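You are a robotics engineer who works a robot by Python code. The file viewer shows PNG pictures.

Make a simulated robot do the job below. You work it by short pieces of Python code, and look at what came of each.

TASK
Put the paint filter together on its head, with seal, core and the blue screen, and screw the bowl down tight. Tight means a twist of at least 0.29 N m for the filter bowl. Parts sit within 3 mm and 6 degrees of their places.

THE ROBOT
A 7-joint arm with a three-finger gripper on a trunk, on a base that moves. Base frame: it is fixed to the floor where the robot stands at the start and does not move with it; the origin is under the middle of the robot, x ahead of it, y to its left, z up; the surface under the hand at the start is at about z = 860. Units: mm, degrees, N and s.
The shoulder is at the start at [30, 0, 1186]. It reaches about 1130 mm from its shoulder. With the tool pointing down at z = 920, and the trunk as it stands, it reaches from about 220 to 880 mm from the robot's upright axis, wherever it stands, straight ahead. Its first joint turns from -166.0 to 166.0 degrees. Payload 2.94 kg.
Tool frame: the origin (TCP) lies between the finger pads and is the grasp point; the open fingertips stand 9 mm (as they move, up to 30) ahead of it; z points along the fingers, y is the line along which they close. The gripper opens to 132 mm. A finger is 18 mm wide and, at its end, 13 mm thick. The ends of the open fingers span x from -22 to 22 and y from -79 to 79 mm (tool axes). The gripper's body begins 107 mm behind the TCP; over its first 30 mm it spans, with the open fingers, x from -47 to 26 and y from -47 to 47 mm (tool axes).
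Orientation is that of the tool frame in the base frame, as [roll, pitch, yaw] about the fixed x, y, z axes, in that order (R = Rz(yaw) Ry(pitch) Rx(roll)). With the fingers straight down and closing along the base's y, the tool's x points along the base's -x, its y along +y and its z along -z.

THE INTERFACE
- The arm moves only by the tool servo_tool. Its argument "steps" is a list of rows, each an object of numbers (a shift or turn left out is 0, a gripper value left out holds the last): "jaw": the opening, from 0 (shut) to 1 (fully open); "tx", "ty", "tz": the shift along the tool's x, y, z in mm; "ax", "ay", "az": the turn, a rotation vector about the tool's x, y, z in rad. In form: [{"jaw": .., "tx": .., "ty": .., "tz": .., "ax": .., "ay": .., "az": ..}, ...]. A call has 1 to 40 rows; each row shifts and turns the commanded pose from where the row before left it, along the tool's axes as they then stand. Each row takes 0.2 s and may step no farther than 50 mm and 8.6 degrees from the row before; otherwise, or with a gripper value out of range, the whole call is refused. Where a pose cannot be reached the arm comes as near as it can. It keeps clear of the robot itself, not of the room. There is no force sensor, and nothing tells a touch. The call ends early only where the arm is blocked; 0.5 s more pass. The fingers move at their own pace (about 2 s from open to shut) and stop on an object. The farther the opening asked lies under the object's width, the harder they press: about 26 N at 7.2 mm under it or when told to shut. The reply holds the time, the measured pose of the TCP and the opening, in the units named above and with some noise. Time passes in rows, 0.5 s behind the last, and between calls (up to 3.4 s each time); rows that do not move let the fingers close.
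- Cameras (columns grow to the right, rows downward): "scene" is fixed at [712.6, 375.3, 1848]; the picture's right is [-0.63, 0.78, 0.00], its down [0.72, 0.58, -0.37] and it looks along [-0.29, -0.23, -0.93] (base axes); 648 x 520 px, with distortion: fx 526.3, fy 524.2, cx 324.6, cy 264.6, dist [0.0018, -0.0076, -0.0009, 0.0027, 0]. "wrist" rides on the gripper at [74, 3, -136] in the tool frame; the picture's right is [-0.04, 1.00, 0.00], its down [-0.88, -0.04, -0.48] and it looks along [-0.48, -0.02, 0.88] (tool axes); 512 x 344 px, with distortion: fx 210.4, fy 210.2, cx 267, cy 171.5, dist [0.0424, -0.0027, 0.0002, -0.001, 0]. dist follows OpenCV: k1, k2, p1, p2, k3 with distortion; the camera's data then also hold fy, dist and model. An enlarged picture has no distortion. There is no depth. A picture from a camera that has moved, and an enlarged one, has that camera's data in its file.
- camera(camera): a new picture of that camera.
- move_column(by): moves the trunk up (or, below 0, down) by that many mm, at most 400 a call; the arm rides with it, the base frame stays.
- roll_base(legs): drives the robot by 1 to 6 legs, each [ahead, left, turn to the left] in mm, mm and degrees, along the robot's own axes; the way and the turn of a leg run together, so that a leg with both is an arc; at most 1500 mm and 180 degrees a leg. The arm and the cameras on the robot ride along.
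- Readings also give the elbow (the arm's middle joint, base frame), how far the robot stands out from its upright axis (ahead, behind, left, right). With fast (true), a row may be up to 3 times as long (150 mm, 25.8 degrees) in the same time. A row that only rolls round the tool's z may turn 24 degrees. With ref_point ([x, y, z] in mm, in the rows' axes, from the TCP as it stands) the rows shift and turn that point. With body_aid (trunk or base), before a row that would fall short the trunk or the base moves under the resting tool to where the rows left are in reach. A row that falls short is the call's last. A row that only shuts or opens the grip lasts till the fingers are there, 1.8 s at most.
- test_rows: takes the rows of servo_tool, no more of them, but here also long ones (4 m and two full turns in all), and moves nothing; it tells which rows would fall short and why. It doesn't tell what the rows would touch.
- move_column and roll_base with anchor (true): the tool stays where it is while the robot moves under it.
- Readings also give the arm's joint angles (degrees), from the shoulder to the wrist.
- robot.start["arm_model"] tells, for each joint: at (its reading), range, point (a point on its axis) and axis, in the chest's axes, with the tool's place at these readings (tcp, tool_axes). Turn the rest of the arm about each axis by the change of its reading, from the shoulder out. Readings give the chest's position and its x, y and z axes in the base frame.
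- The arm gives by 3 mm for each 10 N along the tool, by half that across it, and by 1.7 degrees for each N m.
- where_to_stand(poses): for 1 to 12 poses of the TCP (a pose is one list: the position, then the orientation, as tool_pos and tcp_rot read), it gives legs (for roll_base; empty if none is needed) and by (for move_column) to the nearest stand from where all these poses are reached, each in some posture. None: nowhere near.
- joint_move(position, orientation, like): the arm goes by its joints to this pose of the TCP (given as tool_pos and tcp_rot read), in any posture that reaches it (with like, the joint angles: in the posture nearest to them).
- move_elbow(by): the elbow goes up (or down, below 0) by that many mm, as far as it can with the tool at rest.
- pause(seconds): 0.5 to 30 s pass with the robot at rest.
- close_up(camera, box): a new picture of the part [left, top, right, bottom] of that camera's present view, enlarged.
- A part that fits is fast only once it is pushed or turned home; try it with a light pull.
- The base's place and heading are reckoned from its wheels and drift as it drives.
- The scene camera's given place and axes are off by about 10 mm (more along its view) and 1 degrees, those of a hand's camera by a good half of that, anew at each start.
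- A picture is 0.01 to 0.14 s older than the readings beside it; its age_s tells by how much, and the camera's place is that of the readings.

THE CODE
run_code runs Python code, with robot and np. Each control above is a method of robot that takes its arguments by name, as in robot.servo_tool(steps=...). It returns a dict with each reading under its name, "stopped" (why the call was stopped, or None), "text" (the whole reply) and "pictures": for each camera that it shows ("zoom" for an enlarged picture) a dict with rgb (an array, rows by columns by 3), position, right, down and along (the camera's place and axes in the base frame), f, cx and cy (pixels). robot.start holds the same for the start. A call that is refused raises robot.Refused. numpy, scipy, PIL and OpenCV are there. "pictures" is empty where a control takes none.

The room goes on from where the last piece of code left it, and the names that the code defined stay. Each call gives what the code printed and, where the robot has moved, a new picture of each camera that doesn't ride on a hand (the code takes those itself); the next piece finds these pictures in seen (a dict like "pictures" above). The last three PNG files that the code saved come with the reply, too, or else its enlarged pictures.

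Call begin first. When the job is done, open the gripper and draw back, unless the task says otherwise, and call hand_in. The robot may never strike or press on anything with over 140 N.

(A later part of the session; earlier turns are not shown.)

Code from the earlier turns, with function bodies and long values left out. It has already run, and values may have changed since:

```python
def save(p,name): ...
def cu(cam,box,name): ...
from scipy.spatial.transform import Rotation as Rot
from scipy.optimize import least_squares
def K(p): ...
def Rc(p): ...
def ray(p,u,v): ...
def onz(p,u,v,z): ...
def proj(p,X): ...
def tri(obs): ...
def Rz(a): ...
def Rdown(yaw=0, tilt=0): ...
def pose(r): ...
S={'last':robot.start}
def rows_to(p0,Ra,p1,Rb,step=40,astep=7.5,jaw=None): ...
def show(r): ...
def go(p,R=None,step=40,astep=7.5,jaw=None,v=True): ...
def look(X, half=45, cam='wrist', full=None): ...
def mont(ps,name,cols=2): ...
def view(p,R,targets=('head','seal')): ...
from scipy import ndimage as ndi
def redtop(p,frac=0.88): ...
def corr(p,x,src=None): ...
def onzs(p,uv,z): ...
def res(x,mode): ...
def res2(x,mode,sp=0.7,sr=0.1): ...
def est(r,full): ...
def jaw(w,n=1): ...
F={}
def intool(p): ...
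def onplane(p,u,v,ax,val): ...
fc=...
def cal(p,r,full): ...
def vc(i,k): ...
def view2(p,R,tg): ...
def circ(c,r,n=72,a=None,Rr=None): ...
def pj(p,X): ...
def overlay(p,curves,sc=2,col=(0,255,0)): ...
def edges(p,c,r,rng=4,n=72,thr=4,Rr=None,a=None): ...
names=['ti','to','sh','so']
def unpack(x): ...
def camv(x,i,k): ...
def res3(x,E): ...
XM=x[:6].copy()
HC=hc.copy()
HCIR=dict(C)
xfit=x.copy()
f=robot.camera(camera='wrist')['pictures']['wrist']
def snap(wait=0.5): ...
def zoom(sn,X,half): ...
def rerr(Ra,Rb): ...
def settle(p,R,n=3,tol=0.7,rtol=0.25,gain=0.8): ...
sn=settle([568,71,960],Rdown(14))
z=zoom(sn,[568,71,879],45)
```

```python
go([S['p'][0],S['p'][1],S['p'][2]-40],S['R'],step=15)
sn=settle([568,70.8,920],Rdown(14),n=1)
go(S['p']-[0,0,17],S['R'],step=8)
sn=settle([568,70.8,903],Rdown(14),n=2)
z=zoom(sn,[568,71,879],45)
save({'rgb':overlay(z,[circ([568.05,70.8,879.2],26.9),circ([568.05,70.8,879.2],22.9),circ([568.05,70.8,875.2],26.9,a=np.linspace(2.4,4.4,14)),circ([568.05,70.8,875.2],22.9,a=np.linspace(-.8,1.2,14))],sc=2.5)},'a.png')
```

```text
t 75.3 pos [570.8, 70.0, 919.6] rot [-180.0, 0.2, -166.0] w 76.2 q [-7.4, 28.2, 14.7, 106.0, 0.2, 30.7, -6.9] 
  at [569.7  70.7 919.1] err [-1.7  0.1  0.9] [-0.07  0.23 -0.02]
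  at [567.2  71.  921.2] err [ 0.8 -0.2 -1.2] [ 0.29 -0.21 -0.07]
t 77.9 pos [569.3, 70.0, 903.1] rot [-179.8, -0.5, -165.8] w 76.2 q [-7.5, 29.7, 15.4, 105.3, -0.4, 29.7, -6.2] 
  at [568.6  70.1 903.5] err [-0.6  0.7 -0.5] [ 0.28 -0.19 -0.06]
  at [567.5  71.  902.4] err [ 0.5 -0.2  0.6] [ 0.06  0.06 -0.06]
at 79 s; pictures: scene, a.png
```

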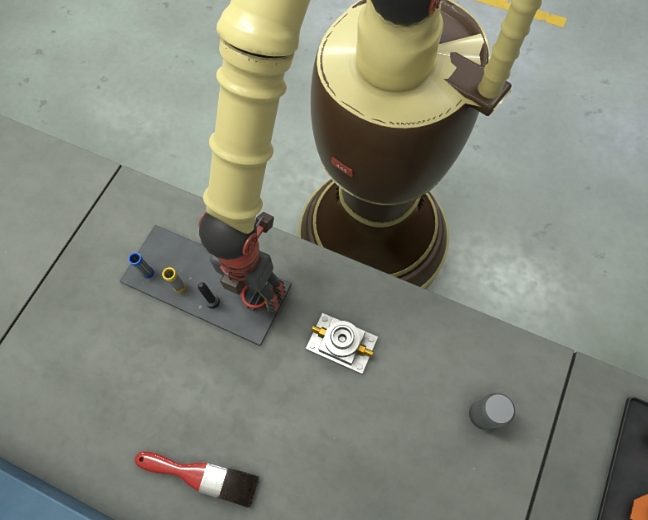

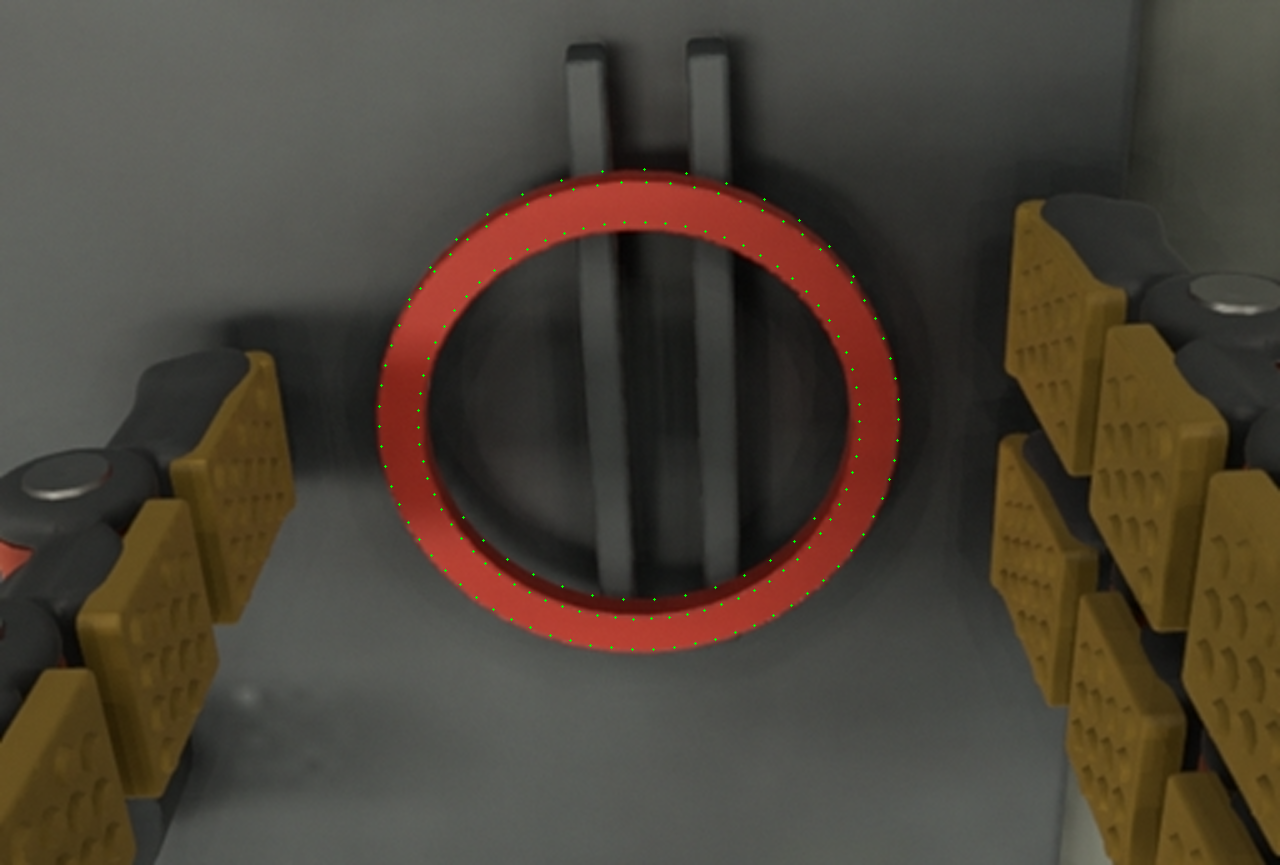

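```python
def fitring(z,c0,ro=27.1,ri=22.0,free_r=True,zfix=None,tilt=False):
    c=np.array(c0,float); rv=np.zeros(2)
    d=z['position'][:2]-c[:2]; an=np.arctan2(d[1],d[0])
    for rng in (8,4,3):
        Rr=Rot.from_rotvec([*rv,0],degrees=True).as_matrix()
        eo=edges(z,c,ro,rng=rng,Rr=Rr,a=an+np.pi+np.linspace(-1.6,1.6,50),thr=5)
        ei=edges(z,c,ri,rng=rng,Rr=Rr,a=an+np.linspace(-1.5,1.5,50),thr=5)
        def f(x):
            Rr=Rot.from_rotvec([x[5],x[6],0],degrees=True).as_matrix(); o=[]
            q=dict(z); q['position']=Rr.T@(z['position']-x[:3]); q['right'],q['down'],q['along']=(Rr.T@Rc(z)).T
            for e,r_ in ((eo,x[3]),(ei,x[4])): o+=list((np.linalg.norm(onzs(q,e,0)[:,:2],axis=1)-r_)/0.1)
            if zfix is not None: o.append((x[2]-zfix)/0.01)
            if not free_r: o+=[(x[3]-ro)/0.001,(x[4]-ri)/0.001]
            o+=list(x[5:]/(10 if tilt else 0.001))
            return np.array(o)
        s=least_squares(f,np.r_[c,ro,ri,rv],loss='soft_l1'); c=s.x[:3]; ro,ri=s.x[3:5]; rv=s.x[5:]
    return s.x,np.sqrt(np.mean(s.fun**2))*.1
print(fitring(z,[568.05,70.8,879.2],zfix=879.2))
# spigot outer radius from the chamfer's lower edge and the foot
for i in (9,10,11,12):
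    p=camv(xfit,i,'top')
    d=p['position'][:2]-HC; an=np.arctan2(d[1],d[0])
    for zz,aa in ((916.9,an+np.pi+np.array([-1.5,-1.45,-1.4,1.4,1.45,1.5])),(916.9,an+np.linspace(-.6,.6,9)),(902.5,an+np.linspace(-.8,.8,11))):
        e=edges(p,[*HC,zz],21.7,rng=3.5,a=aa,thr=1.5); print(i,zz,np.linalg.norm(onzs(p,e,zz)[:,:2]-HC,axis=1).round(1))
jaw(60,1); jaw(50,4)
sn=snap(); z=zoom(sn,[568,71,879],45); save(z,'a.png')
xr,e=fitring(z,[568.05,70.8,879.2],free_r=False,tilt=True); print(xr.round(2),e,sn['R'].T@(xr[:3]-sn['p']))
```

```text
(array([568.19035997,  70.73395046, 879.20002715,  27.13042358,  22.24576797,   0.00000884,  -0.00002291]), np.float64(0.08667344297416615))
9 916.9 [21.6 21.6 21.6 21.6 21.6 21.6]
9 916.9 [21.4 21.4 21.4 21.4 21.4 21.4]
9 902.5 [21.4 21.2 21.3 21.2 22.2 22.  21.3 21.3 21.3 21.3 21.3]
10 916.9 [21.5 21.5 21.5 21.5 21.5 21.6]
10 916.9 [21.3 21.3 21.3 21.3 21.3 21.3 21.3 21.4 21.4]
10 902.5 [21.8 21.8 21. ]
11 916.9 [21.6 21.6 21.6 21.6 21.5 21.5]
11 916.9 [21.3 21.3 21.4 21.3 21.4 21.4 21.4 21.4 21.4]
11 902.5 [21.4 21.3 21.3 21.2 21.2 21.2 21.2 21.2 21.3 21.2 21.3]
12 916.9 [21.5 21.6 21.5 21.6 21.6 21.6]
12 916.9 [21.4 21.3 21.3 21.3 21.5 21.4 21.4 21.4 21.4]
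12 902.5 [21.3 21.3 21.3 21.3 21.3 21.3 21.3 21.2]
t 80.2 pos [567.5, 72.3, 902.9] rot [-180.0, -0.1, -165.9] w 60.1 q [-7.5, 29.5, 15.5, 105.6, -0.1, 29.1, -6.5] 
t 82.0 pos [567.4, 72.5, 903.0] rot [180.0, 0.2, -165.8] w 54.3 q [-7.4, 29.3, 15.6, 105.8, 0.2, 28.7, -6.8] 
[567.74  72.08 879.57  27.1   22.     0.45  -1.02] 0.11619116194295849 [-0.58437195  0.35452531 23.10429093]
at 83 s; pictures: scene, a.png
```

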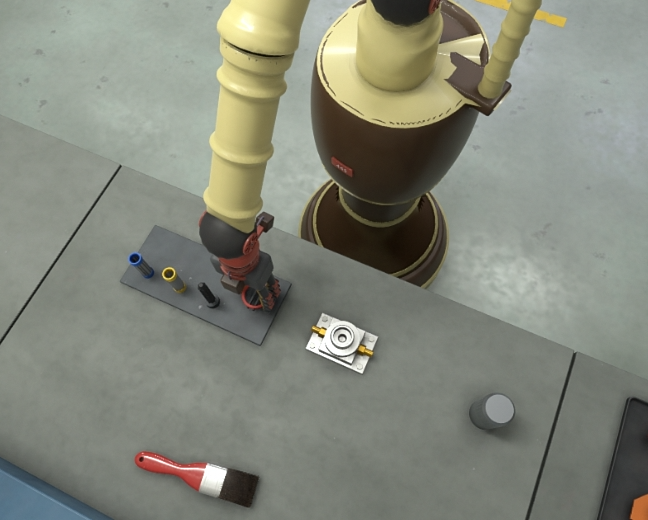

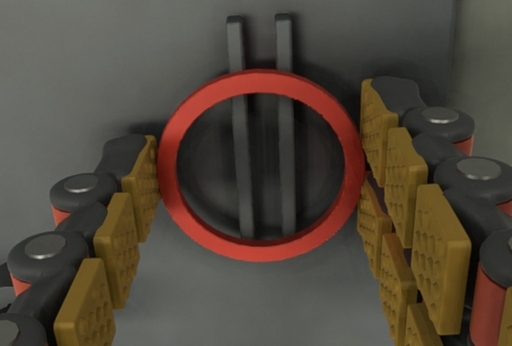

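```python
go(S['p']+[0,0,20],step=7)
sn=snap(); z=zoom(sn,sn['p']-[0,0,23],45)
xr,e=fitring(z,sn['p']+sn['R']@[-.5,.3,23.1],ro=27.13,ri=22.25,free_r=False,tilt=True); print(xr.round(2),e,sn['R'].T@(xr[:3]-sn['p']))
z1=z
go([566,75,990],Rdown(14),step=20)
go([*HC,990],Rdown(14),step=30)
go([*HC,965],Rdown(14),step=12)
sn=settle([*HC,965],Rdown(14),n=1)
z=zoom(sn,[*HC,925],48)
xr,e=fitring(z,sn['p']+sn['R']@[-.5,.3,23.1],ro=27.13,ri=22.25,free_r=False,tilt=True); print(xr.round(2),e,sn['R'].T@(xr[:3]-sn['p']))
mont([overlay(z1,[],sc=1.5),overlay(z,[circ([*HC,HCIR[k][0]],HCIR[k][1]) for k in names],sc=1.5)],'a.png')
```

```text
t 83.6 pos [568.0, 70.1, 924.5] rot [180.0, 0.2, -165.8] w 54.3 q [-7.3, 27.5, 14.9, 106.2, 0.2, 30.9, -6.9] 
[569.3   71.2  900.3   27.13  22.25   0.32  -0.95] 0.09527713032108254 [-1.15357263  0.35148679 23.95110059]
t 85.3 pos [566.4, 72.7, 990.2] rot [180.0, 0.2, -165.8] w 54.3 q [-7.6, 22.1, 12.4, 107.0, 0.2, 38.0, -6.6] 
t 87.3 pos [536.3, 259.8, 990.3] rot [179.9, 0.2, -165.8] w 54.3 q [-27.1, 24.8, 12.5, 102.4, 0.0, 39.7, 13.0] 
t 88.4 pos [535.9, 260.4, 965.2] rot [180.0, 0.2, -165.8] w 54.3 q [-27.0, 25.9, 13.5, 102.2, 0.0, 37.8, 13.0] 
  at [536.  259.6 965.2] err [ 0.1  0.9 -0.2] [-0.04  0.22 -0.11]
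  at [535.7 259.9 964.7] err [0.4 0.6 0.3] [ 0.23 -0.04 -0.04]
[536.61 260.34 940.89  27.13  22.25   0.16  -0.3 ] 0.11436691844839281 [-1.07239306  0.33575177 23.79729274]
at 90 s; pictures: scene, a.png
```

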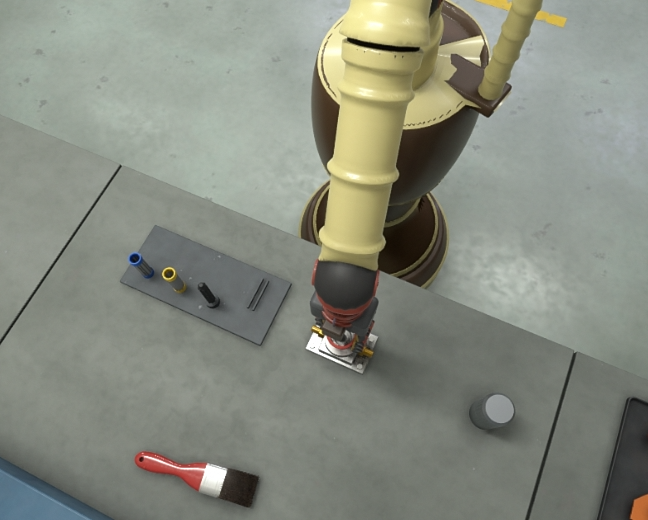

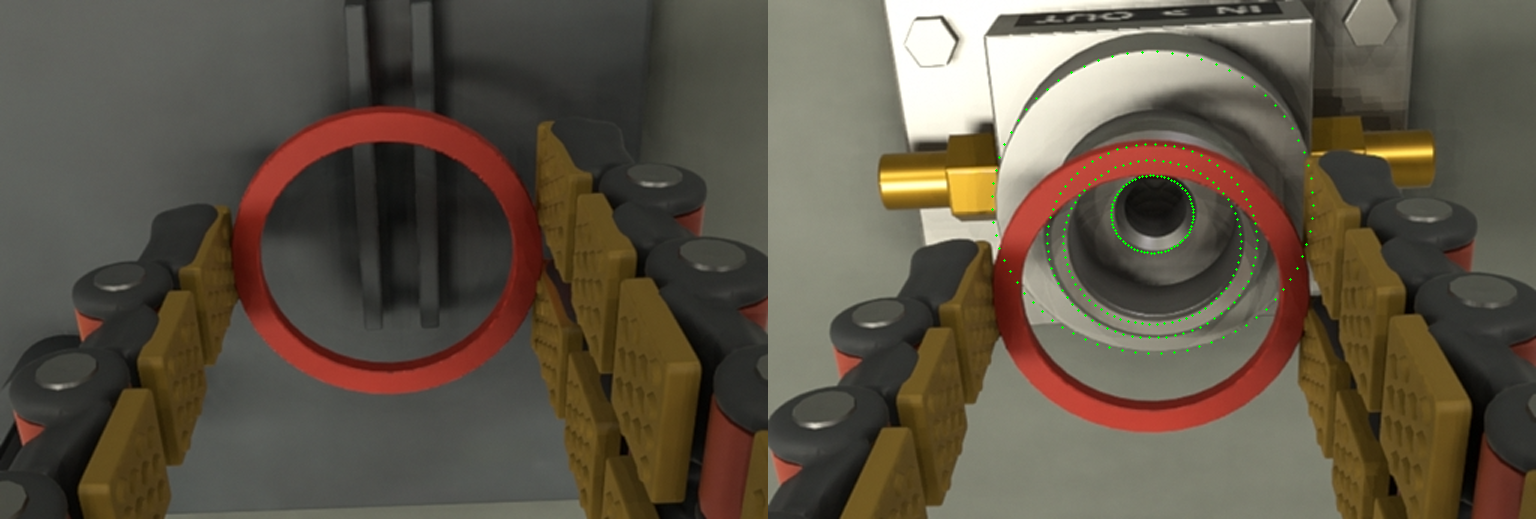

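```python
def satmask(z):
    im=z['rgb'].astype(float); m=(im.max(2)-im.min(2))>0.3*im.max(2)+6
    return ndi.binary_dilation(m,iterations=4)
def fithead(z,use=('ti','to','sh','so'),mask=None,zs=0.6):
    d=np.zeros(3); M=satmask(z) if mask is None else mask
    for rng in (5,3,2):
        E={}
        for k in use:
            e=edges(z,np.array([*HC,HCIR[k][0]])+d,HCIR[k][1],rng=rng,n=90,thr=3)
            E[k]=e[~M[np.round(e[:,1]).astype(int),np.round(e[:,0]).astype(int)]]
        def f(d):
            o=[d[2]/zs]
            for k in use:
                if len(E[k]): o+=list((np.linalg.norm(onzs(z,E[k],HCIR[k][0]+d[2])[:,:2]-HC-d[:2],axis=1)-HCIR[k][1])/0.2)
            return np.array(o)
        s=least_squares(f,d,loss='cauchy'); d=s.x
    return d,len(s.fun),np.median(np.abs(s.fun))*.2
def ringcheck():
    sn=snap(); z=zoom(sn,[*HC,915],42)
    xr,e=fitring(z,sn['p']+sn['R']@[-1.1,.35,23.8],ro=27.13,ri=22.25,free_r=False,tilt=True)
    d,n,me=fithead(z)
    off=xr[:2]-HC-d[:2]
    print('tcp',sn['p'].round(1),'ring in tool',(sn['R'].T@(xr[:3]-sn['p'])).round(1),'tilt',xr[5:].round(1),'head d',d.round(2),n,round(me,2),'OFF',off.round(2),'ring top',round(xr[2]-d[2],1))
    save({'rgb':overlay(z,[circ(np.array([*HC,HCIR[k][0]])+d,HCIR[k][1]) for k in names],sc=2)},'a.png')
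    return off,sn
off,sn=ringcheck()
go(S['p']-[off[0],off[1],15],step=5)
off,sn=ringcheck()
```

```text
tcp [535.6 259.8 964.7] ring in tool [-1.1  0.4 23.9] tilt [ 0.  -0.4] head d [-0.23  0.58 -1.06] 227 0.0 OFF [ 0.74 -0.75] ring top 941.9
t 91.9 pos [534.7, 259.8, 950.2] rot [-179.7, -0.1, -166.0] w 54.3 q [-27.2, 27.0, 14.2, 101.8, -0.2, 36.9, 13.2] 
tcp [534.9 259.7 950.4] ring in tool [-1.1  0.3 23.9] tilt [ 0.1 -0.3] head d [-0.13  0.51 -0.94] 276 0.05 OFF [-0.01 -0.76] ring top 927.5
at 92 s; pictures: scene, a.png
```

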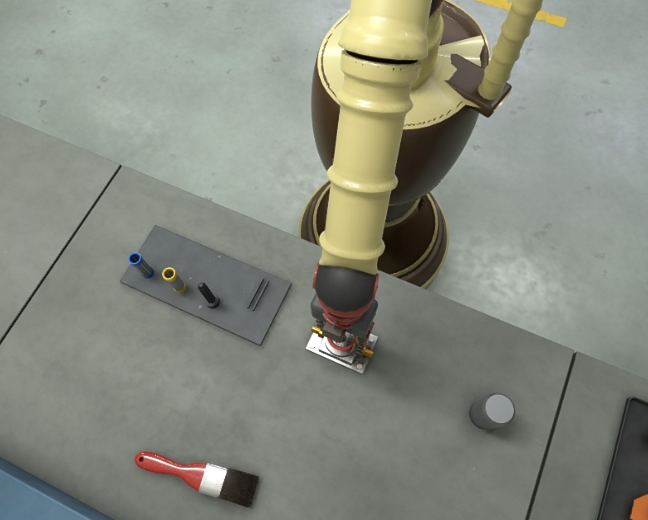

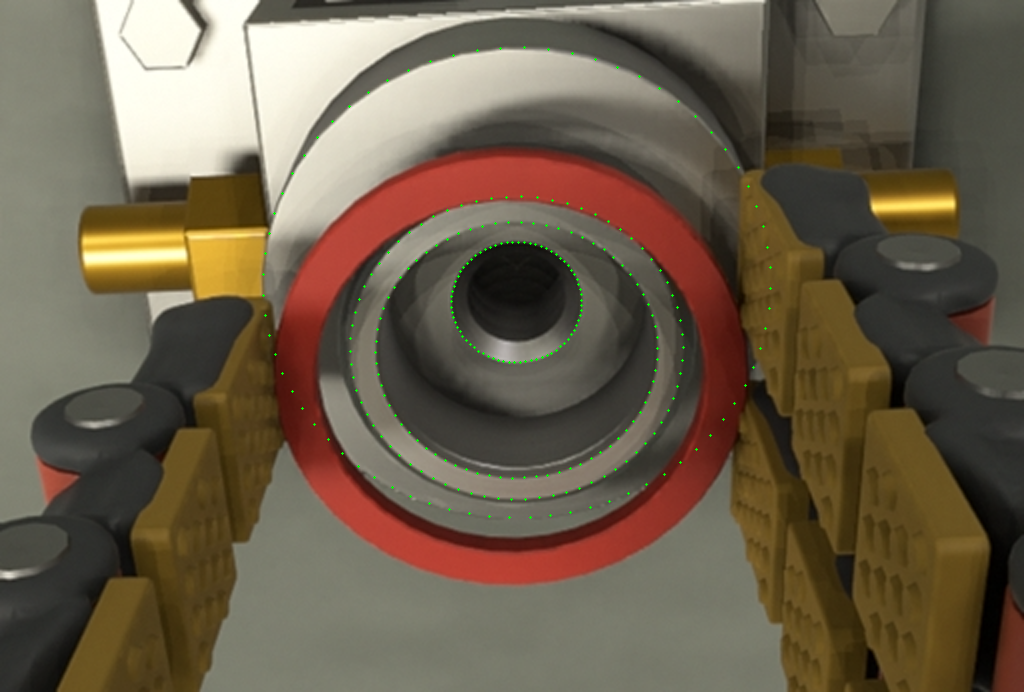

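```python
go(S['p']-[off[0],off[1],3],step=2)
off,sn=ringcheck()
go(S['p']-[off[0]*.8,off[1]*.8,3],step=2)
off,sn=ringcheck()
if np.abs(off).max()<0.9:
    go(S['p']-[off[0]*.5,off[1]*.5,4],step=2)
    off,sn=ringcheck()
```

```text
t 93.1 pos [536.4, 261.1, 947.5] rot [-179.7, -0.1, -166.0] w 54.3 q [-27.3, 27.4, 14.3, 101.5, -0.2, 36.6, 13.3] 
tcp [535.5 261.3 947.5] ring in tool [-1.2  0.4 23.9] tilt [-0.2 -0.1] head d [ 0.    0.82 -0.68] 275 0.06 OFF [0.47 0.52] ring top 924.3
t 94.2 pos [535.1, 259.6, 944.0] rot [-179.8, -0.1, -166.0] w 54.3 q [-27.2, 27.6, 14.4, 101.5, -0.1, 36.3, 13.2] 
tcp [534.8 259.8 944.6] ring in tool [-2.2 -0.3 25. ] tilt [2.4 1.1] head d [-0.76  0.5  -0.31] 262 0.0 OFF [ 1.65 -0.98] ring top 919.9
at 95 s; pictures: scene, a.png
```

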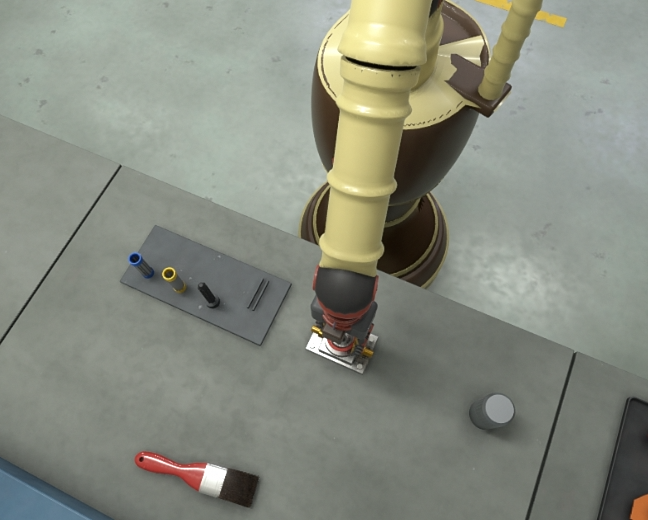

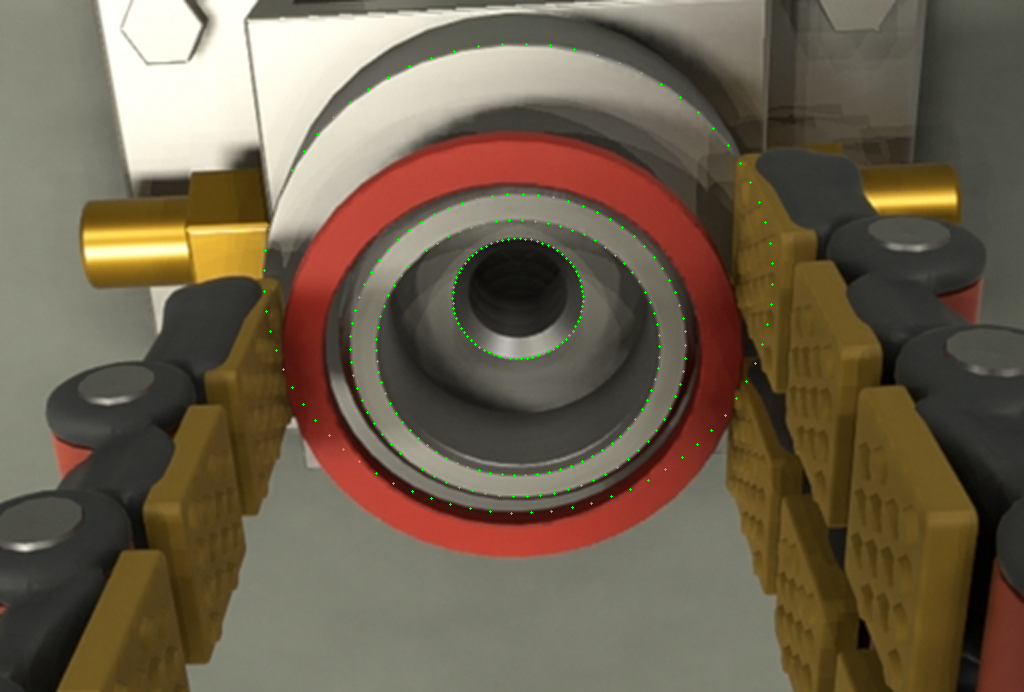

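```python
_fitring=fitring
def fitring(z,*a,**k):
    im=z['rgb'].astype(float); red=np.clip((im[...,0]-im[...,1])/(im[...,0]+20)*400-110,0,120)
    q=dict(z); q['rgb']=np.dstack([red]*3)
    return _fitring(q,*a,**k)
off,sn=ringcheck()
z=zoom(sn,[*HC,915],42)
xr,e=fitring(z,sn['p']+sn['R']@[-1.1,.35,23.8],ro=27.13,ri=22.25,free_r=False,tilt=True)
Rr=Rot.from_rotvec([*xr[5:],0],degrees=True).as_matrix(); print(e)
save({'rgb':overlay(z,[circ(xr[:3],xr[3],Rr=Rr),circ(xr[:3],xr[4],Rr=Rr)],sc=2)},'a.png')
```

```text
tcp [534.8 259.8 944.6] ring in tool [-1.3  0.4 24.4] tilt [-0.2 -0.3] head d [-0.75  0.5  -0.3 ] 263 0.05 OFF [ 0.66 -0.57] ring top 920.6
0.07737901606367345
at 95 s; pictures: scene, a.png
```

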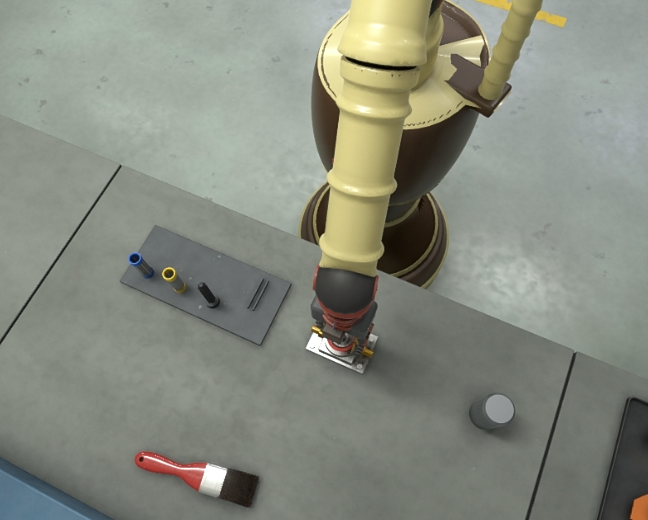

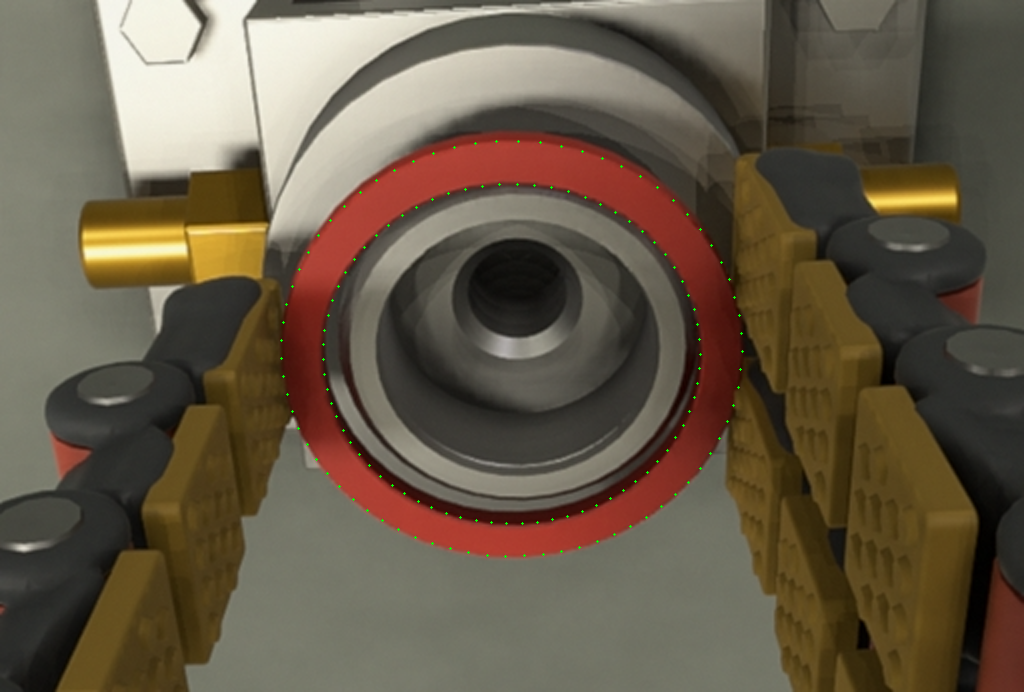

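```python
go(S['p']-[0.4,-0.4,3],step=1.5)
off,sn=ringcheck()
go(S['p']-[0,0,4],step=2)
off,sn=ringcheck()
```

```text
t 96.2 pos [535.5, 262.0, 941.6] rot [-179.7, -0.2, -166.0] w 54.3 q [-27.3, 27.9, 14.5, 101.4, -0.2, 36.1, 13.4] 
tcp [535.5 261.6 941. ] ring in tool [-1.2  0.3 24.1] tilt [ 0.1 -0.1] head d [ 0.34  0.81 -0.8 ] 230 0.0 OFF [0.09 0.82] ring top 917.7
t 97.5 pos [536.3, 260.7, 937.7] rot [-179.7, -0.1, -166.0] w 54.3 q [-27.3, 28.1, 14.7, 101.4, -0.2, 35.6, 13.3] 
tcp [535.8 260.4 938.1] ring in tool [-1.3  0.5 24. ] tilt [-0.8  0.4] head d [ 0.48  0.43 -0.25] 242 0.0 OFF [0.34 0.23] ring top 914.3
at 98 s; pictures: scene, a.png
```

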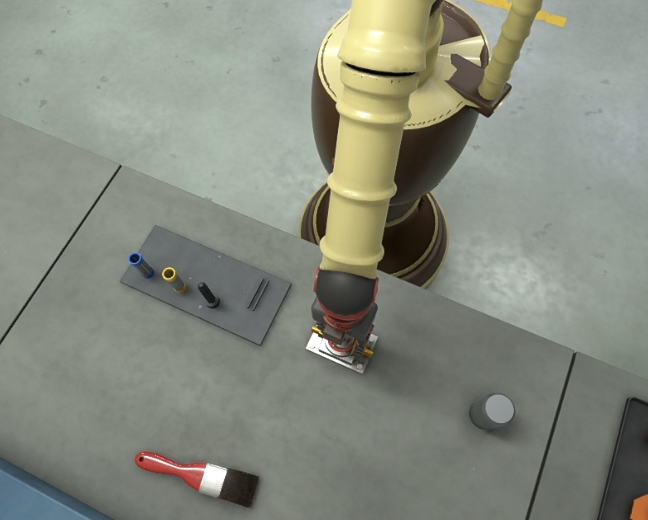

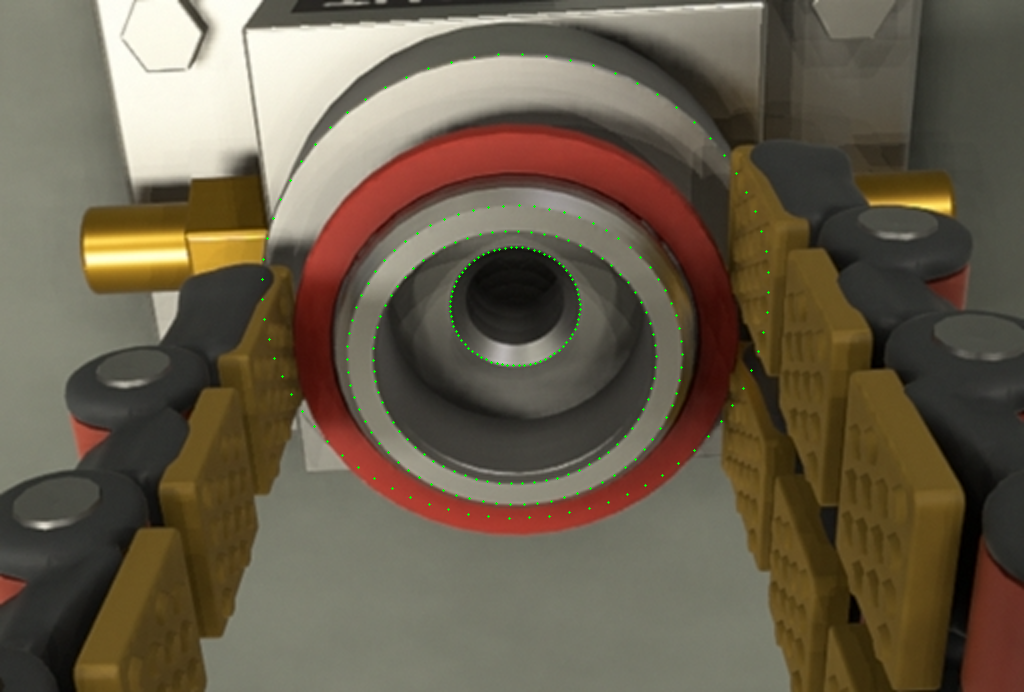

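```python
go(S['p']-[0,0,5],step=2)
off,sn=ringcheck()
jaw(62,2); jaw(76,1)
go(S['p']+[0,0,30],step=10)
sn=snap(); z=zoom(sn,[*HC,908],42); d,n,me=fithead(z)
zs=[z]
go([515,256,985],Rdown(14,-25))
sn=snap(); z2=zoom(sn,[*HC,908],42); d2,n,me=fithead(z2); print(d,d2)
mont([overlay(zz,[circ(np.array([*HC,905.6])+dd,27.13)],sc=1.5) for zz,dd in ((z,d),(z2,d2))],'a.png')
```

```text
t 99.0 pos [534.0, 261.0, 933.4] rot [-180.0, -0.1, -165.9] w 54.3 q [-27.2, 28.4, 15.0, 101.3, 0.1, 35.1, 13.0] 
tcp [535.  260.2 934.2] ring in tool [-1.3  0.5 24.1] tilt [-0.8  0.2] head d [-0.26  0.32  0.25] 249 0.0 OFF [0.33 0.27] ring top 909.9
t 100.7 pos [535.1, 260.7, 932.9] rot [-179.9, -0.1, -165.9] w 62.2 q [-27.2, 28.4, 15.0, 101.3, -0.1, 35.1, 13.2] 
t 101.7 pos [535.4, 261.0, 933.1] rot [-179.9, -0.2, -165.9] w 76.3 q [-27.3, 28.5, 14.9, 101.2, -0.1, 35.3, 13.2] 
t 102.7 pos [534.7, 259.4, 962.0] rot [-179.9, -0.2, -165.9] w 76.3 q [-27.2, 26.2, 14.0, 101.7, -0.1, 38.1, 13.2] 
t 105.2 pos [514.4, 253.9, 986.1] rot [179.8, 25.1, -166.0] w 76.3 q [-31.1, 2.8, 34.9, 110.7, -45.1, 10.0, 60.2] 
[ 0.15405814  0.7235988  -0.16289131] [0.7208317  0.51688002 0.06588623]
at 106 s; pictures: scene, a.png
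```

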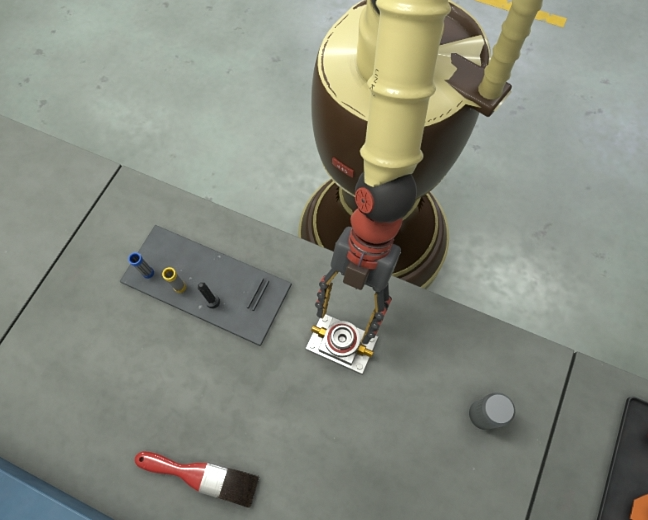

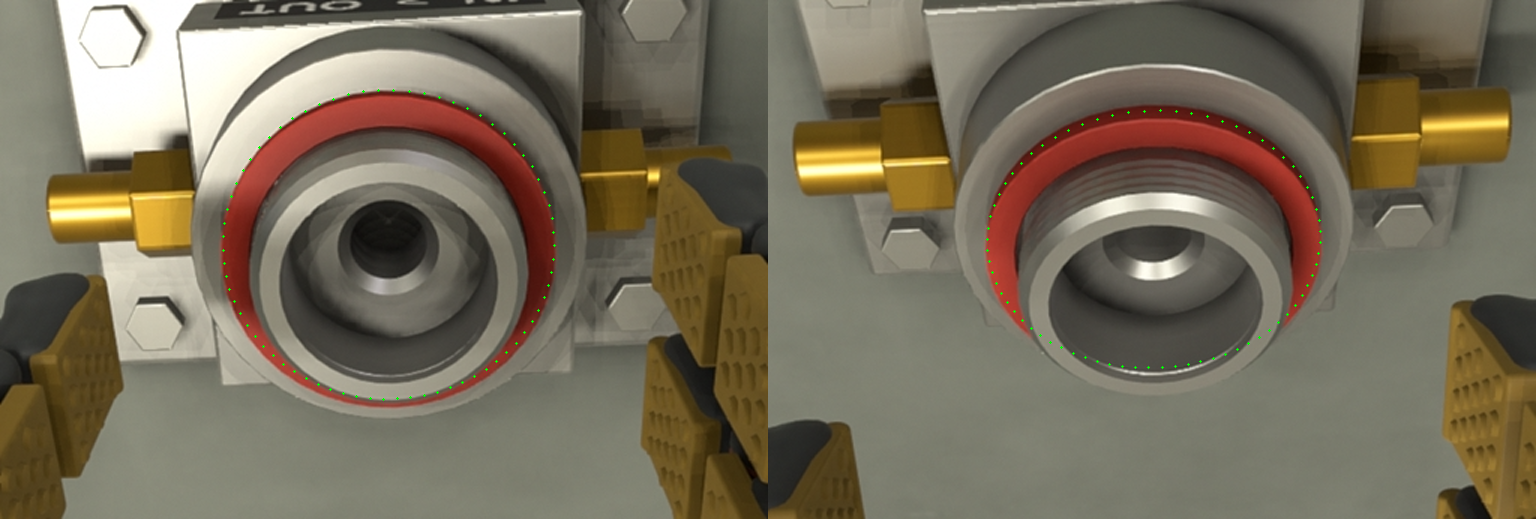

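```python
def shifted(z,d):
    q=dict(z); q['position']=z['position']-d; return q
sv=[shifted(z,d),shifted(z2,d2)]
go([536,240,990],Rdown(80,-25))
sn=snap(); z3=zoom(sn,[*HC,908],42); d3,n,me=fithead(z3); sv.append(shifted(z3,d3))
def redimg(z):
    im=z['rgb'].astype(float); red=np.clip((im[...,0]-im[...,1])/(im[...,0]+20)*400-110,0,120)
    q=dict(z); q['rgb']=np.dstack([red]*3); return q
x=np.array([*HC,906,0,0,3.])
for rng in (6,3):
    Rr=Rot.from_rotvec([x[3],x[4],0],degrees=True).as_matrix(); EE=[]
    for k,zz in enumerate(sv):
        dd=zz['position'][:2]-HC; an=np.arctan2(dd[1],dd[0])
        EE.append((zz,0,edges(redimg(zz),x[:3],27.13,rng=rng,Rr=Rr,a=an+np.pi+(np.linspace(-1.5,1.5,30) if k==0 else np.r_[np.linspace(-1.5,-1.15,8),np.linspace(1.15,1.5,8)]))))
        EE.append((zz,1,edges(redimg(zz),x[:3]-[0,0,x[5]],27.13,rng=rng,Rr=Rr,a=an+np.linspace(-1.2,1.2,30))))
    def f(x):
        Rr=Rot.from_rotvec([x[3],x[4],0],degrees=True).as_matrix(); o=[]
        for zz,b,e in EE:
            q=dict(zz); q['position']=Rr.T@(zz['position']-x[:3]); q['right'],q['down'],q['along']=(Rr.T@Rc(zz)).T
            if len(e): o+=list((np.linalg.norm(onzs(q,e,-b*x[5])[:,:2],axis=1)-27.13)/.1)
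        return np.array(o)
    s=least_squares(f,x,loss='soft_l1'); x=s.x; print(x.round(2),np.median(np.abs(s.fun))*.1)
mont([overlay(zz,[circ(x[:3],27.13,Rr=Rr)],sc=1.5) for zz in sv[1:]],'a.png')
```

```text
t 109.5 pos [535.6, 240.6, 990.6] rot [-179.8, 25.1, -99.6] w 76.3 q [-14.6, 4.1, 38.1, 97.3, 40.7, 36.4, -98.2] 
[536.92 260.61 906.93  -0.19   0.23   3.75] 0.054011356265043275
[537.   260.63 906.91  -0.28   0.5    3.96] 0.04515382006226609
at 110 s; pictures: scene, a.png
```

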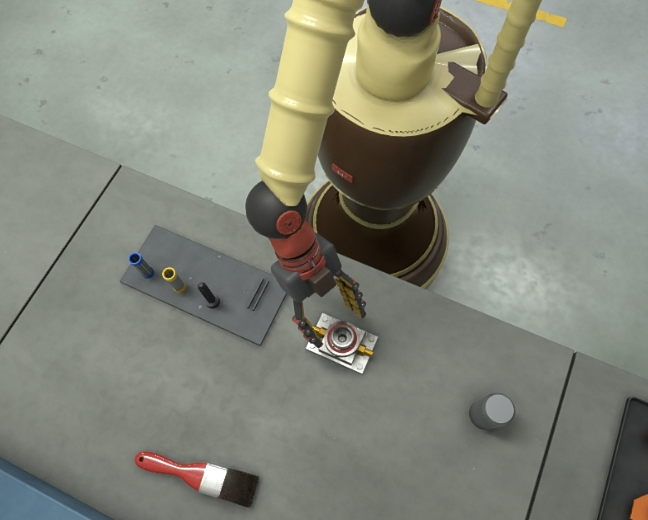

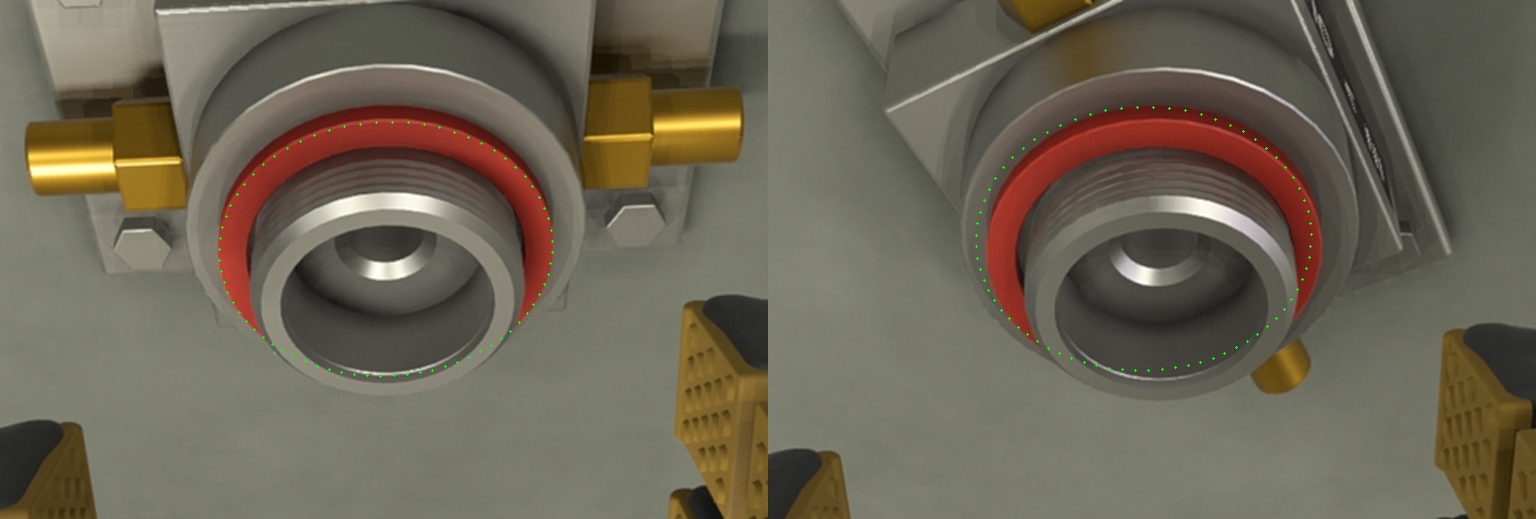

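```python
print(d3,n,me); print(sn['r']['text']); print(sn['p'])
sn=snap(); z3b=zoom(sn,[*HC,908],42); d3b,n,me=fithead(z3b); print(sn['p'],d3b,n,me)
mont([overlay(zz,[circ([*HC,HCIR[k][0]],HCIR[k][1]) for k in names],sc=1.5) for zz in (z3,z3b)],'a.png')
```

```text
[ 0.41989558 -0.42332285 -0.4001287 ] 102 0.1469966891777954
time_s: 110.0
tool_pos: [535.4, 240.5, 990.7]
tcp_rot: [-179.8, 25.1, -99.6]
grip_width: 76.3
joint angles: [-14.5, 4.1, 38.1, 97.3, 40.7, 36.4, -98.2]
elbow: [223.4, 49.6, 1526.0]
trunk travel left (down, up): [-226.0, 314.0]
robot x, y, heading: [1.0, 0.8, -0.3]
stands out: [593.0, 270.0, 279.0, 270.0]
chest position: [4.7, 1.5, 1161.4]
chest axes: [[1.0, 0.0, -0.004], [0.0, 1.0, -0.002], [0.004, 0.002, 1.0]]
[535.11720717 239.7869193  990.31373432]
[535.11719823 239.7869193  990.26371552] [ 0.38800949 -0.51416858 -0.24974476] 103 0.17705684198423732
at 111 s; pictures: scene, a.png
```

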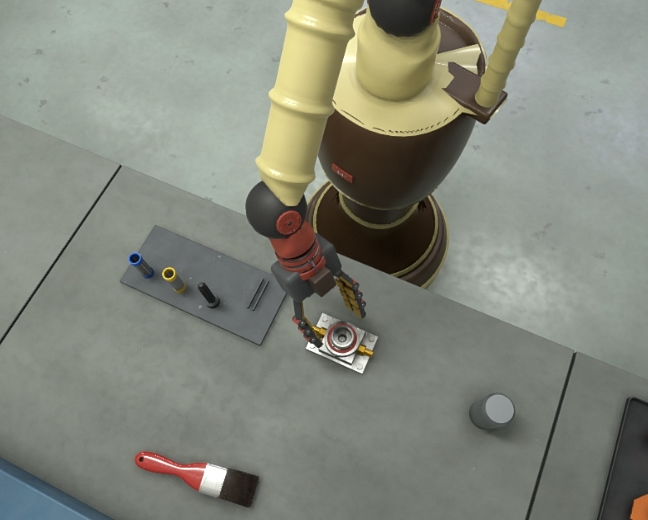

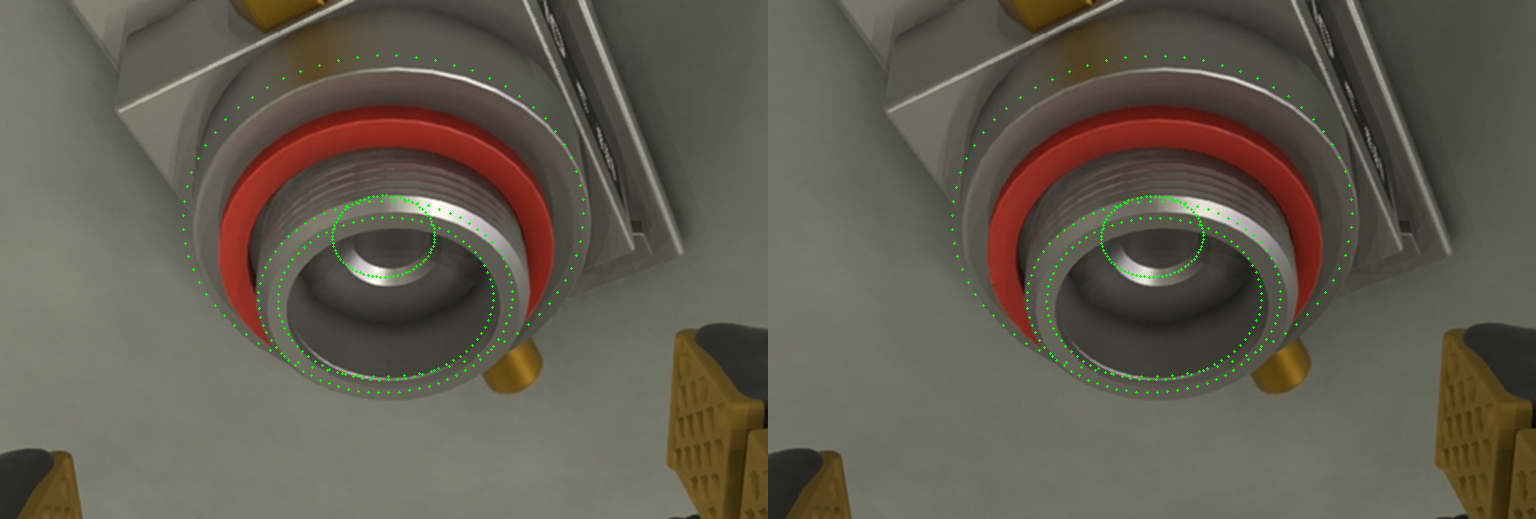

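```python
def fithead(z,use=('ti','to','sh','so'),mask=None,zs=0.8,sr=3.6):
    M=satmask(z) if mask is None else mask
    g=ndi.gaussian_filter(np.asarray(z['rgb']).astype(float).mean(2),1.0); gy,gx=np.gradient(g); gx[M]=0; gy[M]=0
    best=(-1,None); a=np.linspace(0,2*np.pi,90,endpoint=False)
    X=np.vstack([circ([*HC,HCIR[k][0]],HCIR[k][1],a=a) for k in use]); X2=np.vstack([circ([*HC,HCIR[k][0]],HCIR[k][1],a=a+.01) for k in use])
    t=pj(z,X2)-pj(z,X); t/=np.linalg.norm(t,axis=1)[:,None]
    for dx in np.arange(-sr,sr+.01,.3):
        for dy in np.arange(-sr,sr+.01,.3):
            uv=pj(z,X+[dx,dy,0]); c=[uv[:,1],uv[:,0]]
            sc=np.minimum(np.abs(ndi.map_coordinates(gx,c,order=1)*t[:,1]-ndi.map_coordinates(gy,c,order=1)*t[:,0]),5).sum()
            if sc>best[0]: best=(sc,np.array([dx,dy,0]))
    d=best[1]
    for rng in (3,2.5,2):
        E={}
        for k in use:
            e=edges(z,np.array([*HC,HCIR[k][0]])+d,HCIR[k][1],rng=rng,n=90,thr=3)
            E[k]=e[~M[np.round(e[:,1]).astype(int),np.round(e[:,0]).astype(int)]]
        def f(d):
            o=[d[2]/zs]
            for k in use:
                if len(E[k]): o+=list((np.linalg.norm(onzs(z,E[k],HCIR[k][0]+d[2])[:,:2]-HC-d[:2],axis=1)-HCIR[k][1])/0.2)
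            return np.array(o)
        s=least_squares(f,d,loss='cauchy'); d=s.x
    return d,len(s.fun),np.median(np.abs(s.fun))*.2
d3,n,me=fithead(z3); print(d3,n,me); sv[2]=shifted(z3,d3)
def fitseal(sv):
  x=np.array([*HC,906,0,0,3.])
  for rng in (7,3,3):
    Rr=Rot.from_rotvec([x[3],x[4],0],degrees=True).as_matrix(); EE=[]
    for k,zz in enumerate(sv):
        dd=zz['position'][:2]-HC; an=np.arctan2(dd[1],dd[0])
        EE.append((zz,0,edges(redimg(zz),x[:3],27.13,rng=rng,Rr=Rr,a=an+np.pi+(np.linspace(-1.5,1.5,30) if k==0 else np.r_[np.linspace(-1.5,-1.15,8),np.linspace(1.15,1.5,8)]))))
        EE.append((zz,1,edges(redimg(zz),x[:3]-[0,0,x[5]],27.13,rng=rng,Rr=Rr,a=an+np.linspace(-1.2,1.2,30))))
    def f(x):
        Rr=Rot.from_rotvec([x[3],x[4],0],degrees=True).as_matrix(); o=[]
        for zz,b,e in EE:
            q=dict(zz); q['position']=Rr.T@(zz['position']-x[:3]); q['right'],q['down'],q['along']=(Rr.T@Rc(zz)).T
            if len(e): o+=list((np.linalg.norm(onzs(q,e,-b*x[5])[:,:2],axis=1)-27.13)/.1)
        return np.array(o)
    s=least_squares(f,x,loss='soft_l1'); x=s.x; print(x.round(2),np.median(np.abs(s.fun))*.1)
  return x
x=fitseal(sv)
go([540,230,1030],Rdown(14))
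r=robot.move_column(by=24); print(r['text'])
```

```text
[-0.83495051  1.99683324  0.2476869 ] 262 0.06170996681025187
[537.04 260.62 906.84  -0.12   0.28   3.9 ] 0.03949203881371943
[537.04 260.62 906.8   -0.11   0.26   3.85] 0.046775083819106555
[537.04 260.62 906.79  -0.12   0.26   3.84] 0.04824947718439887
t 113.1 pos [541.4, 228.4, 1031.2] rot [-179.6, 0.1, -165.9] w 76.3 q [-24.2, 12.5, 22.9, 95.0, -0.5, 49.3, 10.5] 
time_s: 114.1
tool_pos: [541.9, 229.7, 1053.8]
tcp_rot: [-179.6, 0.1, -165.8]
grip_width: 76.3
joint angles: [-24.3, 12.5, 22.7, 95.0, -0.5, 49.4, 10.4]
elbow: [222.0, 87.3, 1560.1]
trunk travel left (down, up): [-250.0, 290.0]
robot x, y, heading: [1.0, 0.8, -0.3]
stands out: [604.0, 270.0, 292.0, 270.0]
chest position: [5.4, 3.1, 1183.3]
chest axes: [[1.0, 0.0, -0.0044], [0.0, 1.0, -0.0027], [0.0044, 0.0027, 1.0]]
at 114 s; pictures: scene
```

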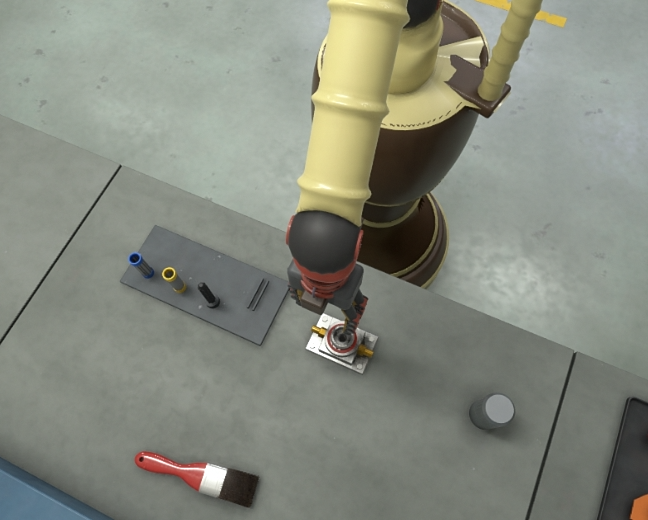

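```python
S['p']=S['p']+[0,0,23]
go([590,10,1040],Rdown(14,-15))
sn=snap(); CT=np.array([631.6,11.8,969.3])
a=zoom(sn,CT-[0,0,8],16); b=zoom(sn,[631.6,11.8,877],18)
go([640,12,1020],Rdown(14,0))
sn=snap(); c=zoom(sn,CT-[0,0,8],16); d=zoom(sn,[631.6,11.8,877],18)
CV=[a,b,c,d]
mont([overlay(a,[circ(CT,3.5,24),circ(CT-[0,0,10],8.5,36)],sc=1.5),overlay(b,[circ([631.6,11.8,877.3],14),circ([631.6,11.8,877.3],8.5,36)],sc=1.5),overlay(c,[circ(CT,3.5,24),circ(CT-[0,0,10],8.5,36)],sc=1.5),overlay(d,[circ([631.6,11.8,877.3],14),circ([631.6,11.8,877.3],8.5,36)],sc=1.5)],'a.png')
mont([overlay(camv(xfit,i,'top'),[circ([*HC,901],6.4,36),circ([*HC,891],6.4,36)],sc=3)[300:700,550:1000] for i in (9,11,12)],'b.png',3)
```

```text
t 115.9 pos [588.1, 9.8, 1044.0] rot [-179.7, 14.9, -165.6] w 76.3 q [0.8, 3.9, 28.3, 103.9, 7.6, 29.4, -21.3] 
t 117.3 pos [640.3, 13.9, 1023.6] rot [-180.0, -0.1, -165.9] w 76.3 q [-1.1, 20.2, 22.5, 87.3, -0.1, 49.8, -13.0]
at 118 s; pictures: scene, a.png, b.png
```

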